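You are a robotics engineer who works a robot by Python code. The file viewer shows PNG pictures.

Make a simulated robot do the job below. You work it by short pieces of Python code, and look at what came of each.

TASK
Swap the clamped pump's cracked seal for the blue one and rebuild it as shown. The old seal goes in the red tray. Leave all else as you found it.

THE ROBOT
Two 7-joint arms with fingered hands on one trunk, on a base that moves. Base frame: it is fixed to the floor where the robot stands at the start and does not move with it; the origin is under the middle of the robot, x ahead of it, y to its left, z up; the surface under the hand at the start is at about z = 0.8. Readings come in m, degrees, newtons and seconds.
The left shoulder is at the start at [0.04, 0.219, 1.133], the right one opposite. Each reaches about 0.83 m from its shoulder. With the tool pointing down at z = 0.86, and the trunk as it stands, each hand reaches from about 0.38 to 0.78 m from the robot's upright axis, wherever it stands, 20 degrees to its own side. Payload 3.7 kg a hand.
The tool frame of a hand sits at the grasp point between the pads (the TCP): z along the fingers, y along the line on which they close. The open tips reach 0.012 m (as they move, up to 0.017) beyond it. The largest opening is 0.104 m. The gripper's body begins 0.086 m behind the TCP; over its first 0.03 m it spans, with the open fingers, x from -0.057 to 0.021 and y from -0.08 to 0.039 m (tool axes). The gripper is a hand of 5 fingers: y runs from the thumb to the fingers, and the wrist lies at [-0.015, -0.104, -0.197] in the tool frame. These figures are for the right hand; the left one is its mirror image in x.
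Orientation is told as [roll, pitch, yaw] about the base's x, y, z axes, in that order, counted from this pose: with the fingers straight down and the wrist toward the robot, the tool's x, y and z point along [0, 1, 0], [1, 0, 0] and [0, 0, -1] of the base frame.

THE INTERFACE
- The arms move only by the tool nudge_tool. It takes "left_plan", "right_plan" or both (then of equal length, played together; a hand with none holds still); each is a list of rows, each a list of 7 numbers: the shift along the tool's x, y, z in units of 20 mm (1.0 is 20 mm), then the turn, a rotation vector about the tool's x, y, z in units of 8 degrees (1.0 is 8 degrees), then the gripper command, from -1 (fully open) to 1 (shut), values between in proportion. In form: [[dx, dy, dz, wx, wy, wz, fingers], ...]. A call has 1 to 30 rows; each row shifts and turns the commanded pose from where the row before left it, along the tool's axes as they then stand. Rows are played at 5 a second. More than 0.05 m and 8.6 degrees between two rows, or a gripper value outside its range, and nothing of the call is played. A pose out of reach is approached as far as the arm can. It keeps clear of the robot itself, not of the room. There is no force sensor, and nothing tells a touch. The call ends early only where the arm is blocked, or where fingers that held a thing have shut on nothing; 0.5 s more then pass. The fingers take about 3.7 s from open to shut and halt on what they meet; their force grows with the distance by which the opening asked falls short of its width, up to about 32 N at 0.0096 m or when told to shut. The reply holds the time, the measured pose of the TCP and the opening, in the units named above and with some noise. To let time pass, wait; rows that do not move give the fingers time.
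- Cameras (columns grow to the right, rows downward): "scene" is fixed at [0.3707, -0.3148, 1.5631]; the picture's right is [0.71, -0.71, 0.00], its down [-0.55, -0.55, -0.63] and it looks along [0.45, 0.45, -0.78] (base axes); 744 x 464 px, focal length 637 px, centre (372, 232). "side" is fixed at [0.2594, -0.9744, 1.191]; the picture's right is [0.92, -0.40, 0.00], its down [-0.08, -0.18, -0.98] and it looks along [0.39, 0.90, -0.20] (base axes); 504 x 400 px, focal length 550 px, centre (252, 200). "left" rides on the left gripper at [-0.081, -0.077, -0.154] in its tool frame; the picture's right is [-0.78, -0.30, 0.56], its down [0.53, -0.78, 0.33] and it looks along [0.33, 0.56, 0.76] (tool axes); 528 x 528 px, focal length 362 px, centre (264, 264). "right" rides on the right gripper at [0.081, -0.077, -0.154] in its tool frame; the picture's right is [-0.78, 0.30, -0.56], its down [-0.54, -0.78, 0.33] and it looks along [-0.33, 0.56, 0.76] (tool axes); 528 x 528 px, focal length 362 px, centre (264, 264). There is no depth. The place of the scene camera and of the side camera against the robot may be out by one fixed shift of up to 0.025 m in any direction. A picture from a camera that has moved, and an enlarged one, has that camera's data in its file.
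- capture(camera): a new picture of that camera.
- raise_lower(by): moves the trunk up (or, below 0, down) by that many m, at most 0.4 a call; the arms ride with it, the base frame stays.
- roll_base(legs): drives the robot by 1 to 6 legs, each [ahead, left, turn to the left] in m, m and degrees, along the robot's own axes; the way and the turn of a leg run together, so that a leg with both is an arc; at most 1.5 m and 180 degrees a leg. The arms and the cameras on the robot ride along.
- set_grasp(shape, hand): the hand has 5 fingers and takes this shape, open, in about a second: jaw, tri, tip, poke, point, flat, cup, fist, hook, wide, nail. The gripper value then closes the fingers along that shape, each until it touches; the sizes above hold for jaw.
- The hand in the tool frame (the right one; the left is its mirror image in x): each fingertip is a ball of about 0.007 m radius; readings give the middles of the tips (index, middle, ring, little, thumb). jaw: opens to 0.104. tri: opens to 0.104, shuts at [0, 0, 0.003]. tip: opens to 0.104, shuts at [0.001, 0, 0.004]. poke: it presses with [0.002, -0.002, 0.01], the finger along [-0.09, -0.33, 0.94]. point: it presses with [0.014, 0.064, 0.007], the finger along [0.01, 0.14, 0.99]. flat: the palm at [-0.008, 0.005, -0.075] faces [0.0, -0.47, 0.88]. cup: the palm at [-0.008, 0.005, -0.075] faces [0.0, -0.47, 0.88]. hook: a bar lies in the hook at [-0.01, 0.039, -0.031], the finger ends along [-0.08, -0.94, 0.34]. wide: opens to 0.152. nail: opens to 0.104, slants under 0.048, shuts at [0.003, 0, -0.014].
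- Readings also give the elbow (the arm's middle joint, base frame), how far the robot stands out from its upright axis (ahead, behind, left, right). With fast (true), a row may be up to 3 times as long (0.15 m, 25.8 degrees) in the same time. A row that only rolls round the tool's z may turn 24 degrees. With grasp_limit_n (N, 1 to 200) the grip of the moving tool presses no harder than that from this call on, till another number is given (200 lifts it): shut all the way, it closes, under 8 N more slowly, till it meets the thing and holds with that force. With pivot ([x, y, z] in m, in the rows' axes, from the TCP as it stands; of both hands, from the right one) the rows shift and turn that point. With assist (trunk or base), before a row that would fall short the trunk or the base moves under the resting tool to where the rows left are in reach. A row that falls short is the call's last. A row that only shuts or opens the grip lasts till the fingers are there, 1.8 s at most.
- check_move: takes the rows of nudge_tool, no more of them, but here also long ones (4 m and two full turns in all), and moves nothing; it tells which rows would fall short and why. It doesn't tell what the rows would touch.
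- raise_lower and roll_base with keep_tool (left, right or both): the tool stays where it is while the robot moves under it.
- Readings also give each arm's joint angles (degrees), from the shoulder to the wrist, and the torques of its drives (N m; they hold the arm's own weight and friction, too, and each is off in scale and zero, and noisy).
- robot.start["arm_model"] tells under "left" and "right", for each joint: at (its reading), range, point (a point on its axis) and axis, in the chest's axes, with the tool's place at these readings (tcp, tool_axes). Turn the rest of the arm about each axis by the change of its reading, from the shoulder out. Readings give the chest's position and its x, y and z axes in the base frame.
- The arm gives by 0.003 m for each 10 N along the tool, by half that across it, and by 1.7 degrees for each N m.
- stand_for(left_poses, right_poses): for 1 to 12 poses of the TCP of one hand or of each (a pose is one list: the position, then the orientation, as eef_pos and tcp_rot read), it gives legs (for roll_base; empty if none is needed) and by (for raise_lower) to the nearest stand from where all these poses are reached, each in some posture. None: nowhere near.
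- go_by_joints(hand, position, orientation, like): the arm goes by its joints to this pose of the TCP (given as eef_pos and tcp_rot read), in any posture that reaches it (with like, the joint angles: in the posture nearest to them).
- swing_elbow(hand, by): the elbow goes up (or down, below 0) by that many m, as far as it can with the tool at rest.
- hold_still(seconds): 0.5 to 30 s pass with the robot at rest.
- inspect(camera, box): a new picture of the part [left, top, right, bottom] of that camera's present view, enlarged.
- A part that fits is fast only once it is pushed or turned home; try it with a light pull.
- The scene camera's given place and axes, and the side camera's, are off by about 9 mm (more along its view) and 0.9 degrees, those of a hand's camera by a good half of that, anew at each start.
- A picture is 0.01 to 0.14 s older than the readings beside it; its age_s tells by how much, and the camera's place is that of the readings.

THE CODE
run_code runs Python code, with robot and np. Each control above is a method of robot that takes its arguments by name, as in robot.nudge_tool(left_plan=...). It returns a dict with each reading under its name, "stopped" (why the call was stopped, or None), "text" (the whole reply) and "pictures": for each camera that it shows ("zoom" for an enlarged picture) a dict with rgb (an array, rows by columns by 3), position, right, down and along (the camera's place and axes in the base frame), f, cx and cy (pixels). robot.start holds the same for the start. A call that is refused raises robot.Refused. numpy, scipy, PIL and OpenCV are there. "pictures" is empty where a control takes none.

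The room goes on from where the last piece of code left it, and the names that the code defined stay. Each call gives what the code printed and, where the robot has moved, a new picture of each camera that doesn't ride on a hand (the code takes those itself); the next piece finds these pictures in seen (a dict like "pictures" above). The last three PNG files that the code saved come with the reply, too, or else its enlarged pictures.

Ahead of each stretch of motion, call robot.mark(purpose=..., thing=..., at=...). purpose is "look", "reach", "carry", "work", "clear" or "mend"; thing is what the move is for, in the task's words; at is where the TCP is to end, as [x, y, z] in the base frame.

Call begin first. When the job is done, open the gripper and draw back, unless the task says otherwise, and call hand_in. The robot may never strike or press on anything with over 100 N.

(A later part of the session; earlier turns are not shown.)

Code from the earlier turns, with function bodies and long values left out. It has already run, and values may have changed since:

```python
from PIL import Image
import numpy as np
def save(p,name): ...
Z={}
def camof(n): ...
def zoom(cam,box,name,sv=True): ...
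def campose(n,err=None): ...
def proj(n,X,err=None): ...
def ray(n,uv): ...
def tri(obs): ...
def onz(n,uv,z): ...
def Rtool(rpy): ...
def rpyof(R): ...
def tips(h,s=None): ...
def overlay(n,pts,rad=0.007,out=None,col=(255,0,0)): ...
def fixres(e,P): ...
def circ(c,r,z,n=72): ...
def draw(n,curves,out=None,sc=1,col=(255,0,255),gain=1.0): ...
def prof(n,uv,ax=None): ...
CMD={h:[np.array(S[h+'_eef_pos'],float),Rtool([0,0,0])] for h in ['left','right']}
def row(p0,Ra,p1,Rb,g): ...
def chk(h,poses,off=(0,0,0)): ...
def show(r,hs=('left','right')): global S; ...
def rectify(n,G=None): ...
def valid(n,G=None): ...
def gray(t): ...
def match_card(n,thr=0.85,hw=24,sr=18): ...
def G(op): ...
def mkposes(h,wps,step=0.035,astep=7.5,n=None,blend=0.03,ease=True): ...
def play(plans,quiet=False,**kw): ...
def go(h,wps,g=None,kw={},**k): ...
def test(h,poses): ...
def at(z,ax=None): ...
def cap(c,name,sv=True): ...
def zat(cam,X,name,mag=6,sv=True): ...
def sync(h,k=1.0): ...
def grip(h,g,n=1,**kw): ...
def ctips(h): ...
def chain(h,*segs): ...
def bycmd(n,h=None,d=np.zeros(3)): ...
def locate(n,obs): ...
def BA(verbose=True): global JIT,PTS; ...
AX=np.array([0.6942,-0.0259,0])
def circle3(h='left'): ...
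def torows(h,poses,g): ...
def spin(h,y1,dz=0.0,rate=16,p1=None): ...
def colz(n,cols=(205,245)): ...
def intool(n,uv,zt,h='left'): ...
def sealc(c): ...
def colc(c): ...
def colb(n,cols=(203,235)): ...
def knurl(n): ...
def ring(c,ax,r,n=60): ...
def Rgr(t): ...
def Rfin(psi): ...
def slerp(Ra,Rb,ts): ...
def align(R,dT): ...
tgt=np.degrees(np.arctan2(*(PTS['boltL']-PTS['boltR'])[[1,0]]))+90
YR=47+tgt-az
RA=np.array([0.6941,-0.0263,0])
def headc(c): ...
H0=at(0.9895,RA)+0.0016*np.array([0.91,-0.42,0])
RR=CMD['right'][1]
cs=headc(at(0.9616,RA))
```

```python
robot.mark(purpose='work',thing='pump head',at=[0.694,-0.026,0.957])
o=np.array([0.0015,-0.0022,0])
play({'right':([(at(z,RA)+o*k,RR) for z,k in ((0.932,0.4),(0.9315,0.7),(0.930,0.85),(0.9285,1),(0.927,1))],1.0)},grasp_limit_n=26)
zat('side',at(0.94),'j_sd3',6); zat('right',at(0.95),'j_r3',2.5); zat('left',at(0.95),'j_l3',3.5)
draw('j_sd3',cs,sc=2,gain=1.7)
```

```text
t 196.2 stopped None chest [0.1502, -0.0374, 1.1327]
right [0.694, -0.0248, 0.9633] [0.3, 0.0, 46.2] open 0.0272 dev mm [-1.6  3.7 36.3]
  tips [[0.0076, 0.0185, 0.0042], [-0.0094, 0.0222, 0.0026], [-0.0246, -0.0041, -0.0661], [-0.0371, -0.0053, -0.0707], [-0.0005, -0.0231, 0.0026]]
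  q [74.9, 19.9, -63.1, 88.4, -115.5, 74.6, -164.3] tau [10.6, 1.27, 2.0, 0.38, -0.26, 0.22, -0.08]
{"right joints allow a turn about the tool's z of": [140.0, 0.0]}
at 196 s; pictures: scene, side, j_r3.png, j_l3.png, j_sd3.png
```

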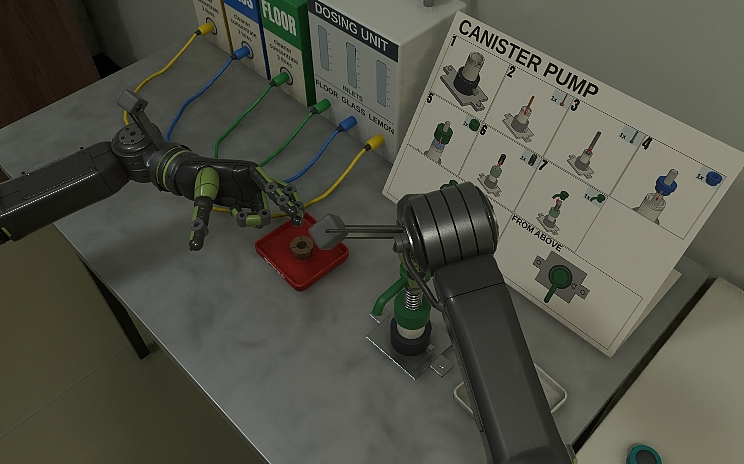

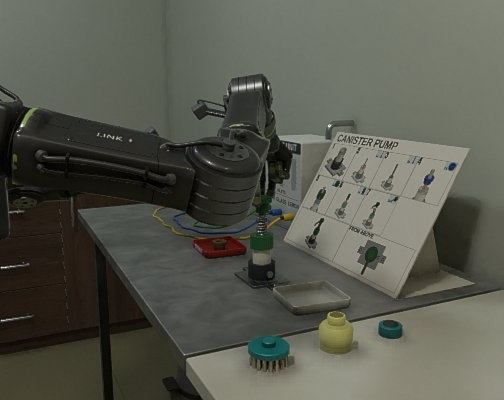

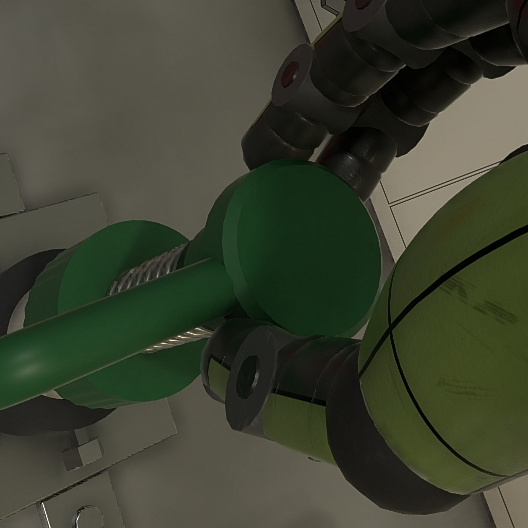

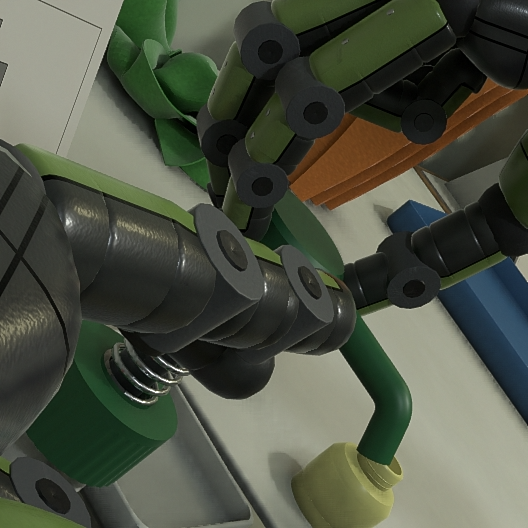

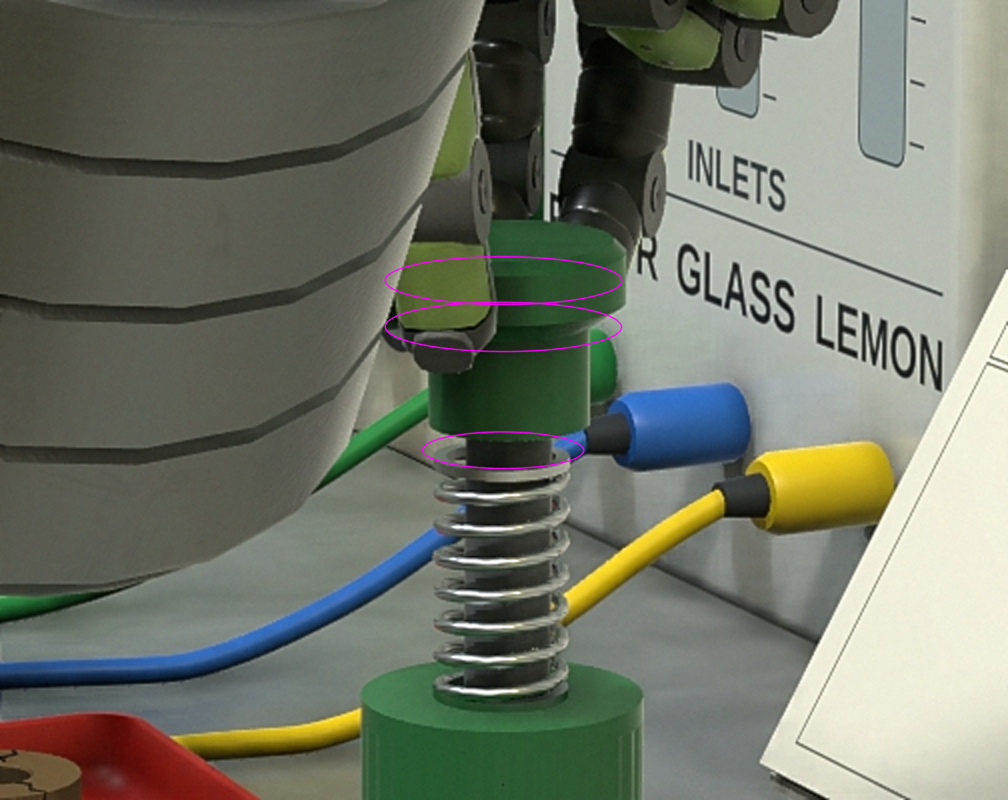

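```python
play({'right':([(at(z,RA)+o+[0,-0.0002*i,0],RR) for i,z in enumerate((0.9255,0.924,0.9225,0.921))],1.0)})
zat('side',at(0.94),'j_sd4',6); zat('right',at(0.95),'j_r4',2.5)
draw('j_sd4',cs,sc=2,gain=1.7)
```

```text
t 197.2 stopped None chest [0.1497, -0.0375, 1.1327]
right [0.6927, -0.0242, 0.9582] [0.3, -0.1, 46.3] open 0.027 dev mm [-2.9  4.9 37.2]
  tips [[0.0076, 0.0185, 0.0042], [-0.0094, 0.0222, 0.0026], [-0.0246, -0.0041, -0.0661], [-0.0371, -0.0053, -0.0707], [-0.0005, -0.0231, 0.0026]]
  q [74.5, 19.9, -63.3, 88.3, -115.7, 74.1, -164.4] tau [9.66, 1.27, 1.18, -0.26, -0.3, 0.42, -0.08]
{"right joints allow a turn about the tool's z of": [140.0, 0.0]}
at 197 s; pictures: scene, side, j_r4.png, j_sd4.png
```

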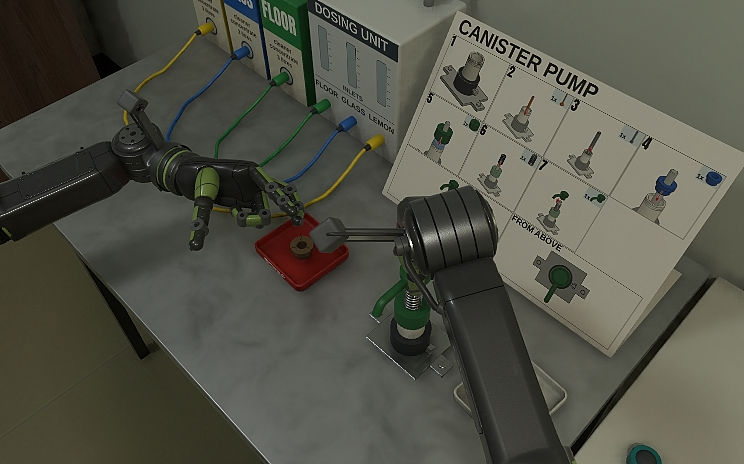

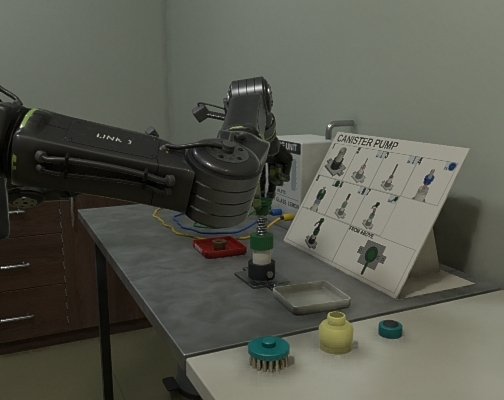

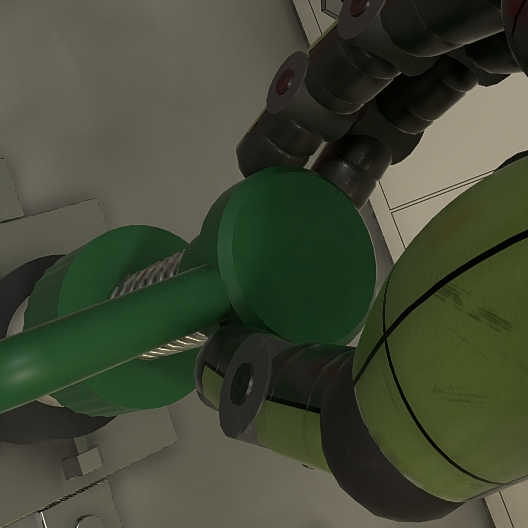

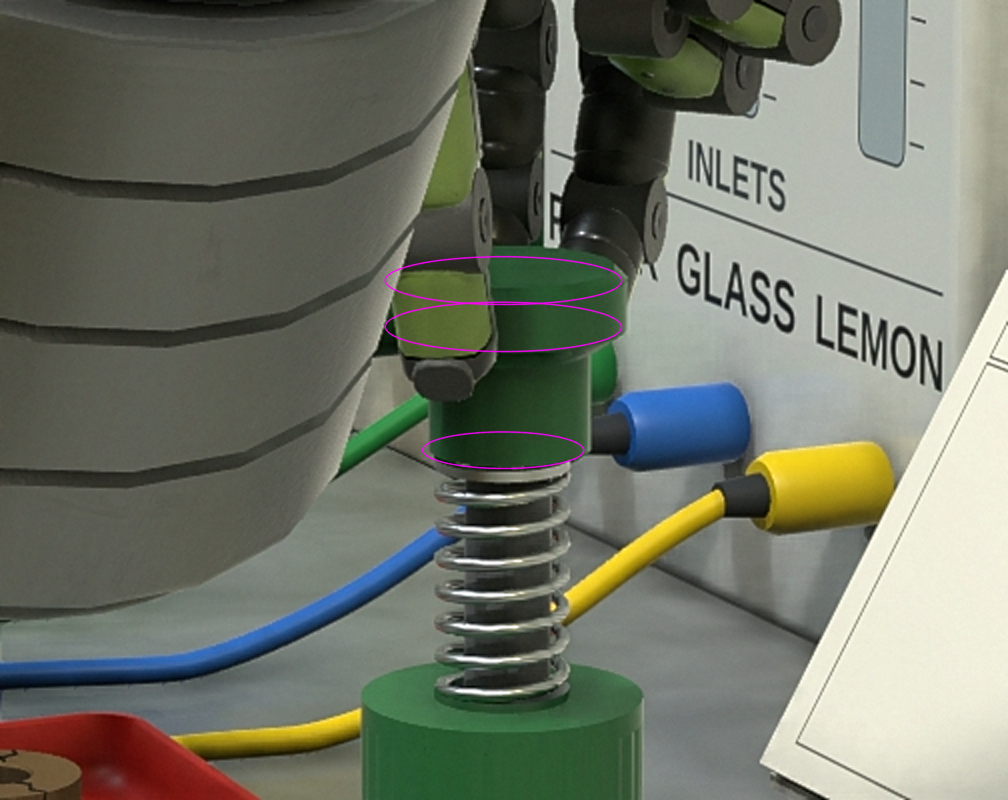

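```python
p=CMD['right'][0].copy()
play({'right':([(p+[-0.0001,0,-0.0018],RR),(p+[-0.0002,0,-0.0036],RR)],1.0)})
zat('side',at(0.94),'j_sd5',6); zat('right',at(0.92),'j_r5',2.2)
draw('j_sd5',cs,sc=2,gain=1.7); draw('top_sd',cs,sc=2,gain=1.7)
```

```text
t 198.1 stopped None chest [0.1499, -0.0388, 1.1324]
right [0.6929, -0.0249, 0.9583] [0.3, -0.4, 46.3] open 0.0275 dev mm [-2.5  4.2 40.9]
  tips [[0.0107, 0.019, 0.0029], [-0.0095, 0.0207, 0.0029], [-0.0246, -0.0041, -0.0661], [-0.0371, -0.0053, -0.0707], [0.0011, -0.0241, 0.0024]]
  q [74.3, 20.2, -63.3, 88.5, -115.8, 73.7, -164.4] tau [7.07, 1.77, -0.25, -0.83, -0.09, 1.05, -0.13]
{"right joints allow a turn about the tool's z of": [140.0, 0.0]}
at 198 s; pictures: scene, side, j_r5.png, j_sd5.png, top_sd.png
```

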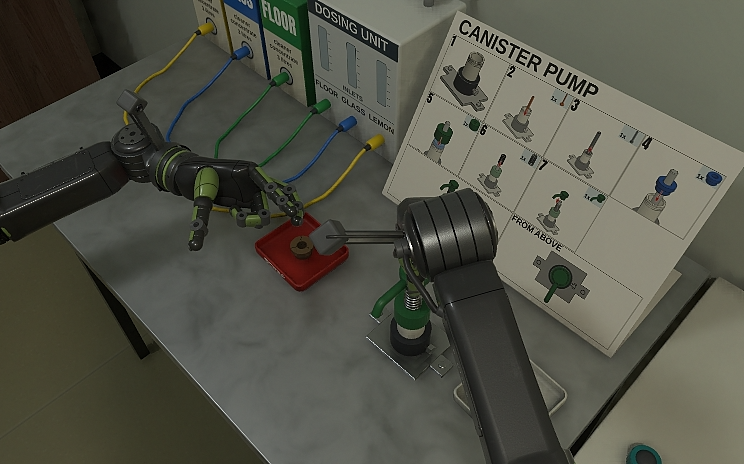

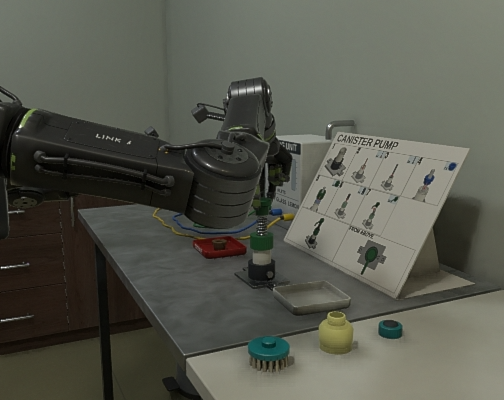

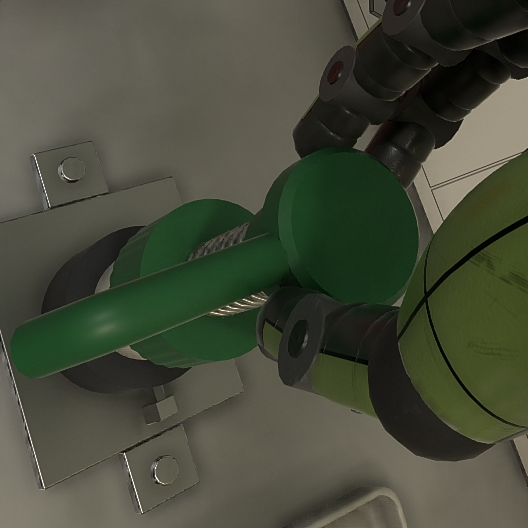

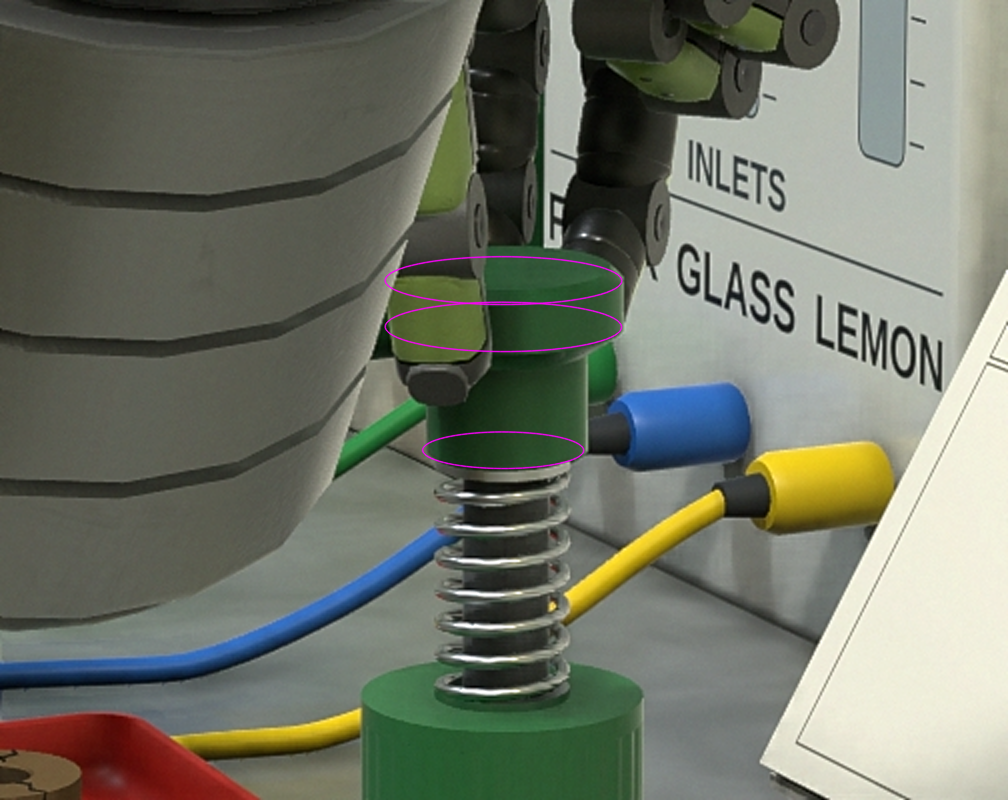

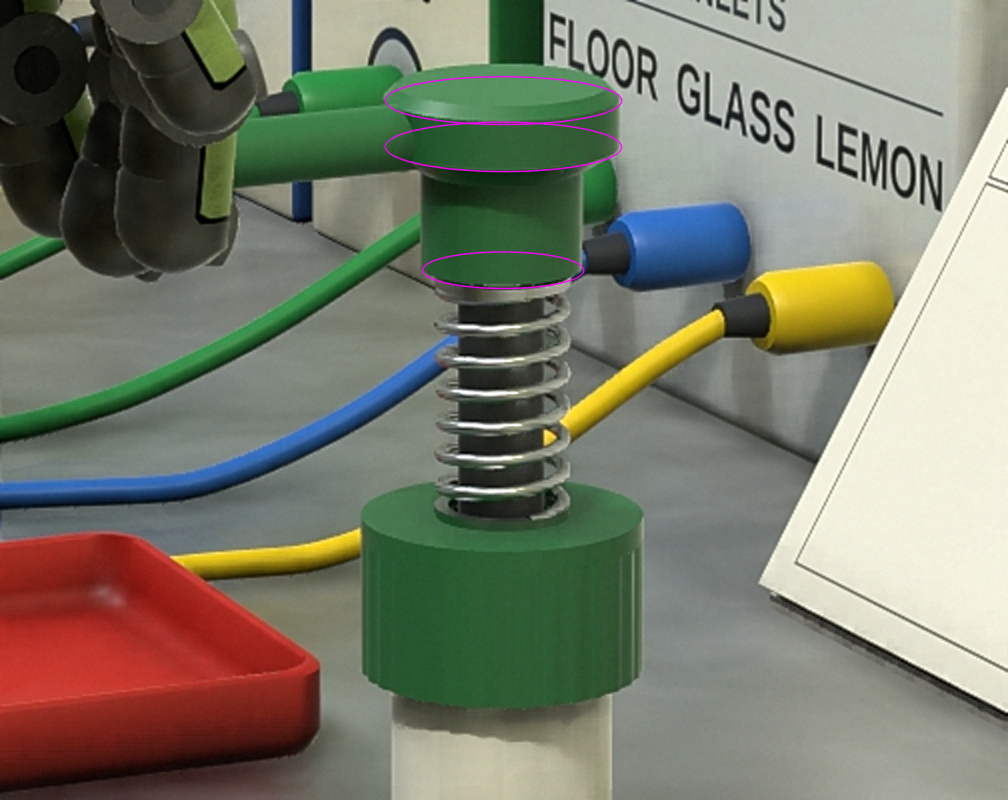

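```python
p=CMD['right'][0].copy(); q=at(0.931,RA)
play({'right':([(p+(q-p)*0.5,RR),(q,RR)]+[(at(z,RA),RR) for z in (0.937,0.944,0.950,0.953)],1.0)},grasp_limit_n=16)
zat('side',at(0.94),'j_sd6',6); zat('right',at(0.94),'j_r6',2.0)
```

```text
t 199.6 stopped None chest [0.1515, -0.0373, 1.1325]
right [0.6916, -0.0246, 0.9811] [0.4, 0.3, 46.2] open 0.0274 dev mm [-2.5  1.7 28.1]
  tips [[0.01, 0.0198, 0.0039], [-0.0093, 0.0222, 0.0044], [-0.0246, -0.0041, -0.0661], [-0.0371, -0.0053, -0.0707], [-0.0002, -0.0246, 0.0034]]
  q [77.4, 19.4, -62.7, 88.1, -113.7, 76.7, -163.6] tau [17.07, 0.92, 6.3, 2.23, -0.12, -0.63, 0.12]
{"right joints allow a turn about the tool's z of": [140.0, 0.0]}
at 200 s; pictures: scene, side, j_sd6.png, j_r6.png
```

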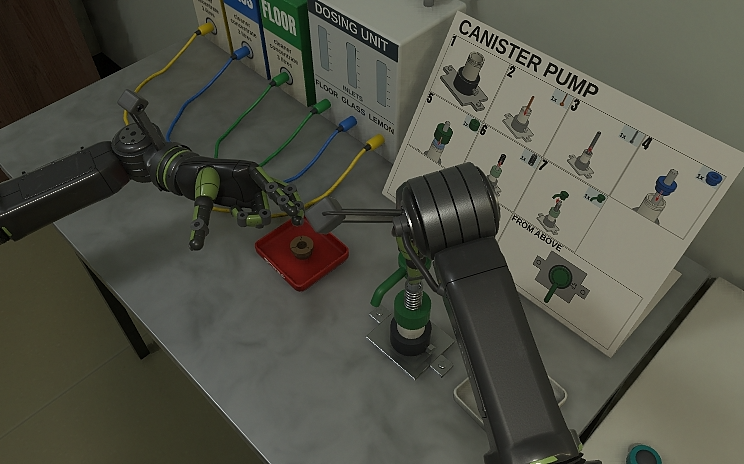

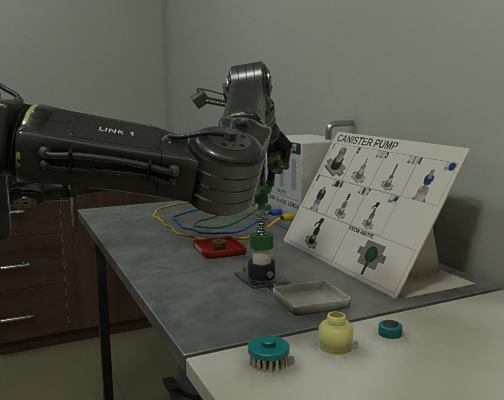

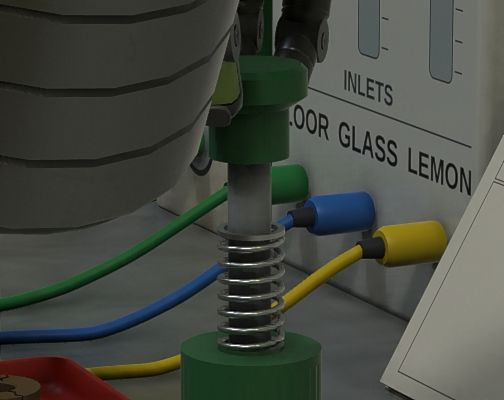

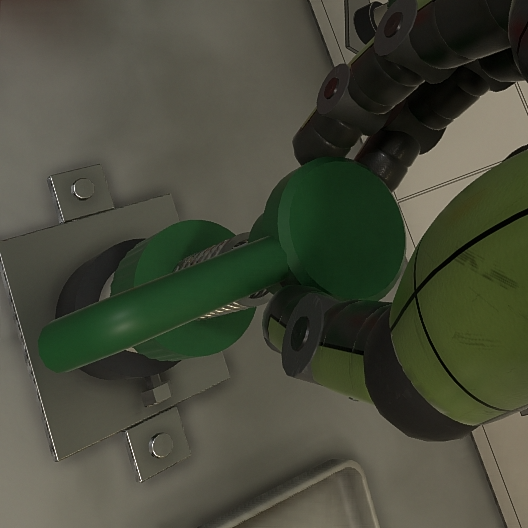

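```python
nb=prof('j_sd6',(288,156),RA); print(nb)
v=onz('j_r6',(135,317),nb[1]+0.0215)-onz('j_r6',(344,229),nb[1]+0.03); az=np.degrees(np.arctan2(v[1],v[0]))%360; print(az,tgt)
CMD['right'][0]=at(float(nb[1]),RA)+[-0.0007,0.0003,0]
dy=float(np.clip(tgt-az,-4,4))
ps=[(at(z,RA),Rtool([0,0,YR+dy*k])) for z,k in ((0.950,0.3),(0.944,0.7),(0.938,1),(0.9335,1),(0.9305,1))]
play({'right':(ps,1.0)})
zat('side',at(0.94),'j_sd7',6); draw('j_sd7',cs,sc=2,gain=1.7); zat('right',at(0.92),'j_r7',2.0)
```

```text
(np.float64(0.0118), np.float64(0.9543))
183.04893729583708 180.9829061409002
t 201.0 stopped None chest [0.1511, -0.0374, 1.1328]
right [0.6905, -0.0245, 0.9589] [0.4, 0.2, 44.3] open 0.0277 dev mm [-3.6  1.8 28.4]
  tips [[0.01, 0.0198, 0.0039], [-0.0093, 0.0222, 0.0044], [-0.0246, -0.0041, -0.0661], [-0.0371, -0.0053, -0.0707], [-0.0002, -0.0246, 0.0034]]
  q [74.4, 19.7, -63.1, 89.3, -117.3, 75.4, -161.5] tau [14.88, 0.54, 4.91, 1.71, -0.02, -0.43, 0.03]
{"right joints allow a turn about the tool's z of": [140.0, -10.0]}
at 201 s; pictures: scene, side, j_sd7.png, j_r7.png
```

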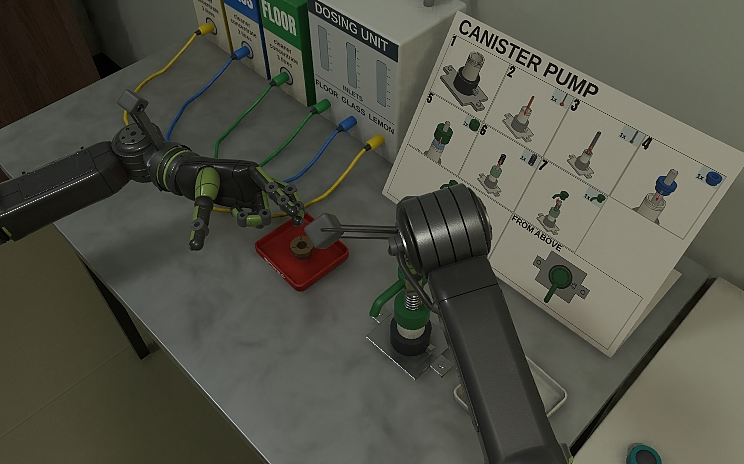

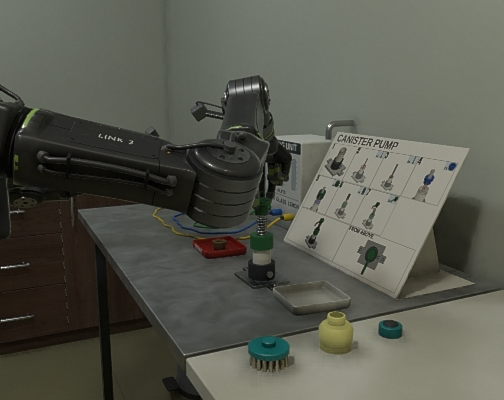

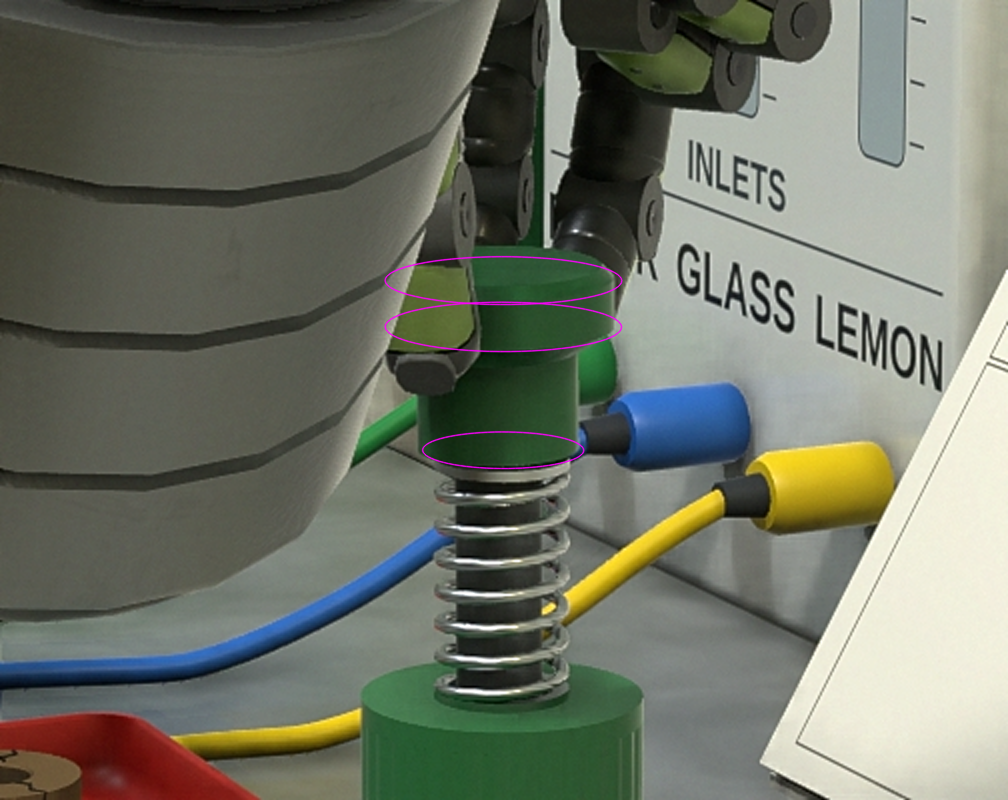

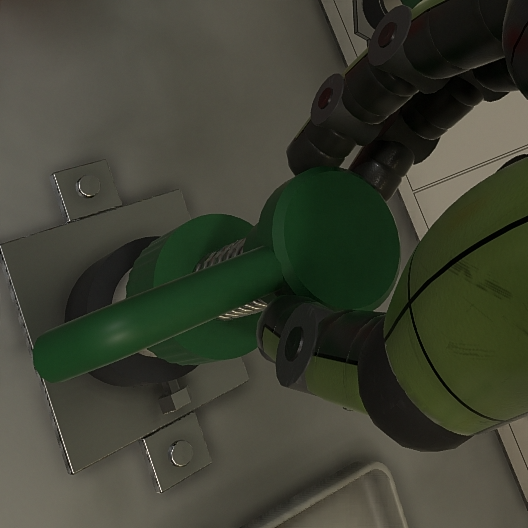

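```python
CMD['right'][0]=np.array([0.6912,-0.0248,0.9578])
END=np.array([0.51,-0.27,1.03])
robot.mark(purpose='clear',thing='pump head',at=[float(v) for v in END])
grip('right',G(0.054),quiet=True)
ps=mkposes('right',[(CMD['right'][0]+[0,0,0.06],42),(END,15)],blend=[(0.025,0.05)]); print(test('right',ps))
play({'right':(ps,-1.0)})
zoom('scene',[340,250,480,385],'end_sc',False); zoom('side',[220,192,304,258],'end_sd',False)
Image.fromarray(np.clip(np.hstack([Z['pump_sc']['rgb'][:,180:560],Z['end_sc']['rgb'][:,180:560]])*1.6,0,255).astype(np.uint8)).save('cmp1.png')
Image.fromarray(np.clip(np.hstack([Z['top_sd']['rgb'],Z['end_sd']['rgb']])*1.6,0,255).astype(np.uint8)).save('cmp2.png')
print('collar',colb('top_sd',(186,300)),colb('end_sd',(186,300)))
cap('scene','end',False); a=robot.start['pictures']['scene']['rgb'].astype(int); b=Z['end']['rgb'].astype(int)
Image.fromarray(np.clip(np.abs(a-b)*4,0,255).astype(np.uint8)).save('diff.png')
```

```text
t 202.5 stopped None chest [0.1514, -0.0373, 1.1328]
{"right joints allow a turn about the tool's z of": [140.0, -10.0]}
every row is in reach
t 205.7 stopped None chest [0.1511, -0.0393, 1.133]
right [0.5114, -0.2682, 1.0319] [-0.1, 0.5, 15.3] open 0.095 dev mm [1.4 1.8 1.9]
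  tips [[0.0092, 0.0571, 0.0028], [-0.0094, 0.0594, 0.0042], [-0.0258, -0.0068, -0.0553], [-0.0358, -0.0078, -0.0622], [0.0007, -0.0592, 0.0011]]
  q [70.5, 71.0, -42.7, 139.3, -100.5, 90.0, -131.8] tau [8.16, 2.64, 4.52, -1.55, -0.61, -0.38, 0.07]
{"right joints allow a turn about the tool's z of": [320.0, -30.0]}
collar 0.86476 0.86468
at 207 s; pictures: scene, side, cmp1.png, cmp2.png, diff.png
```

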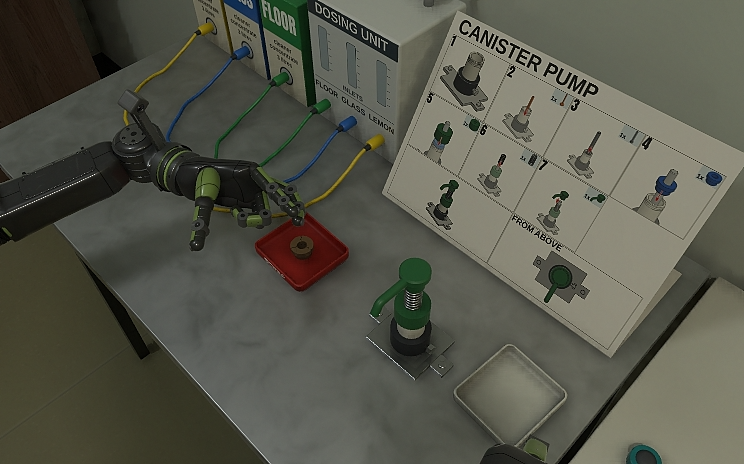

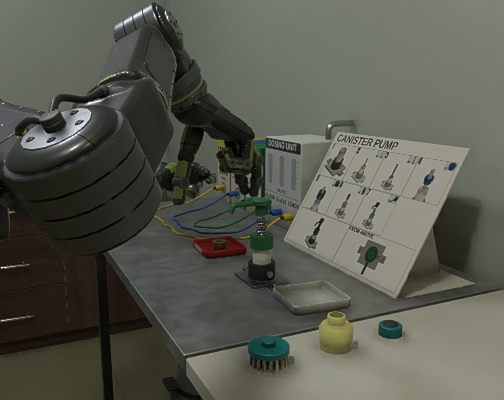

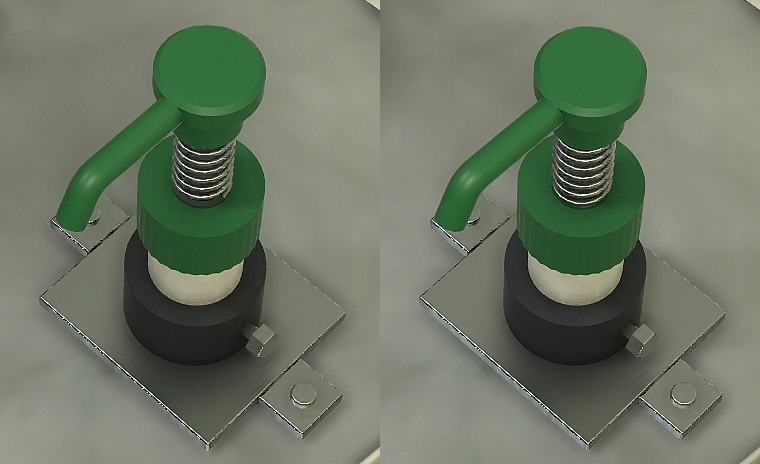

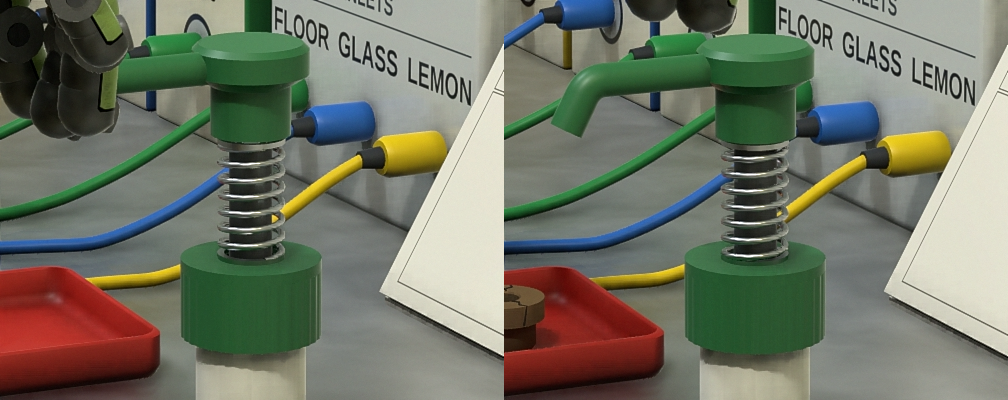

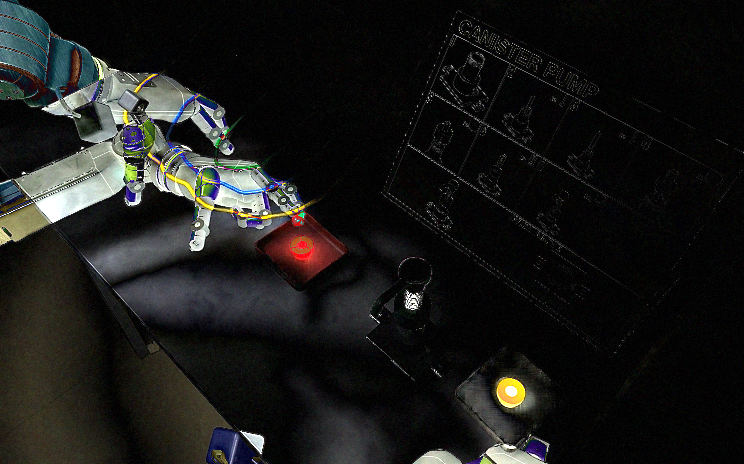

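Request:
hand_in()

```text
Handed in.
```

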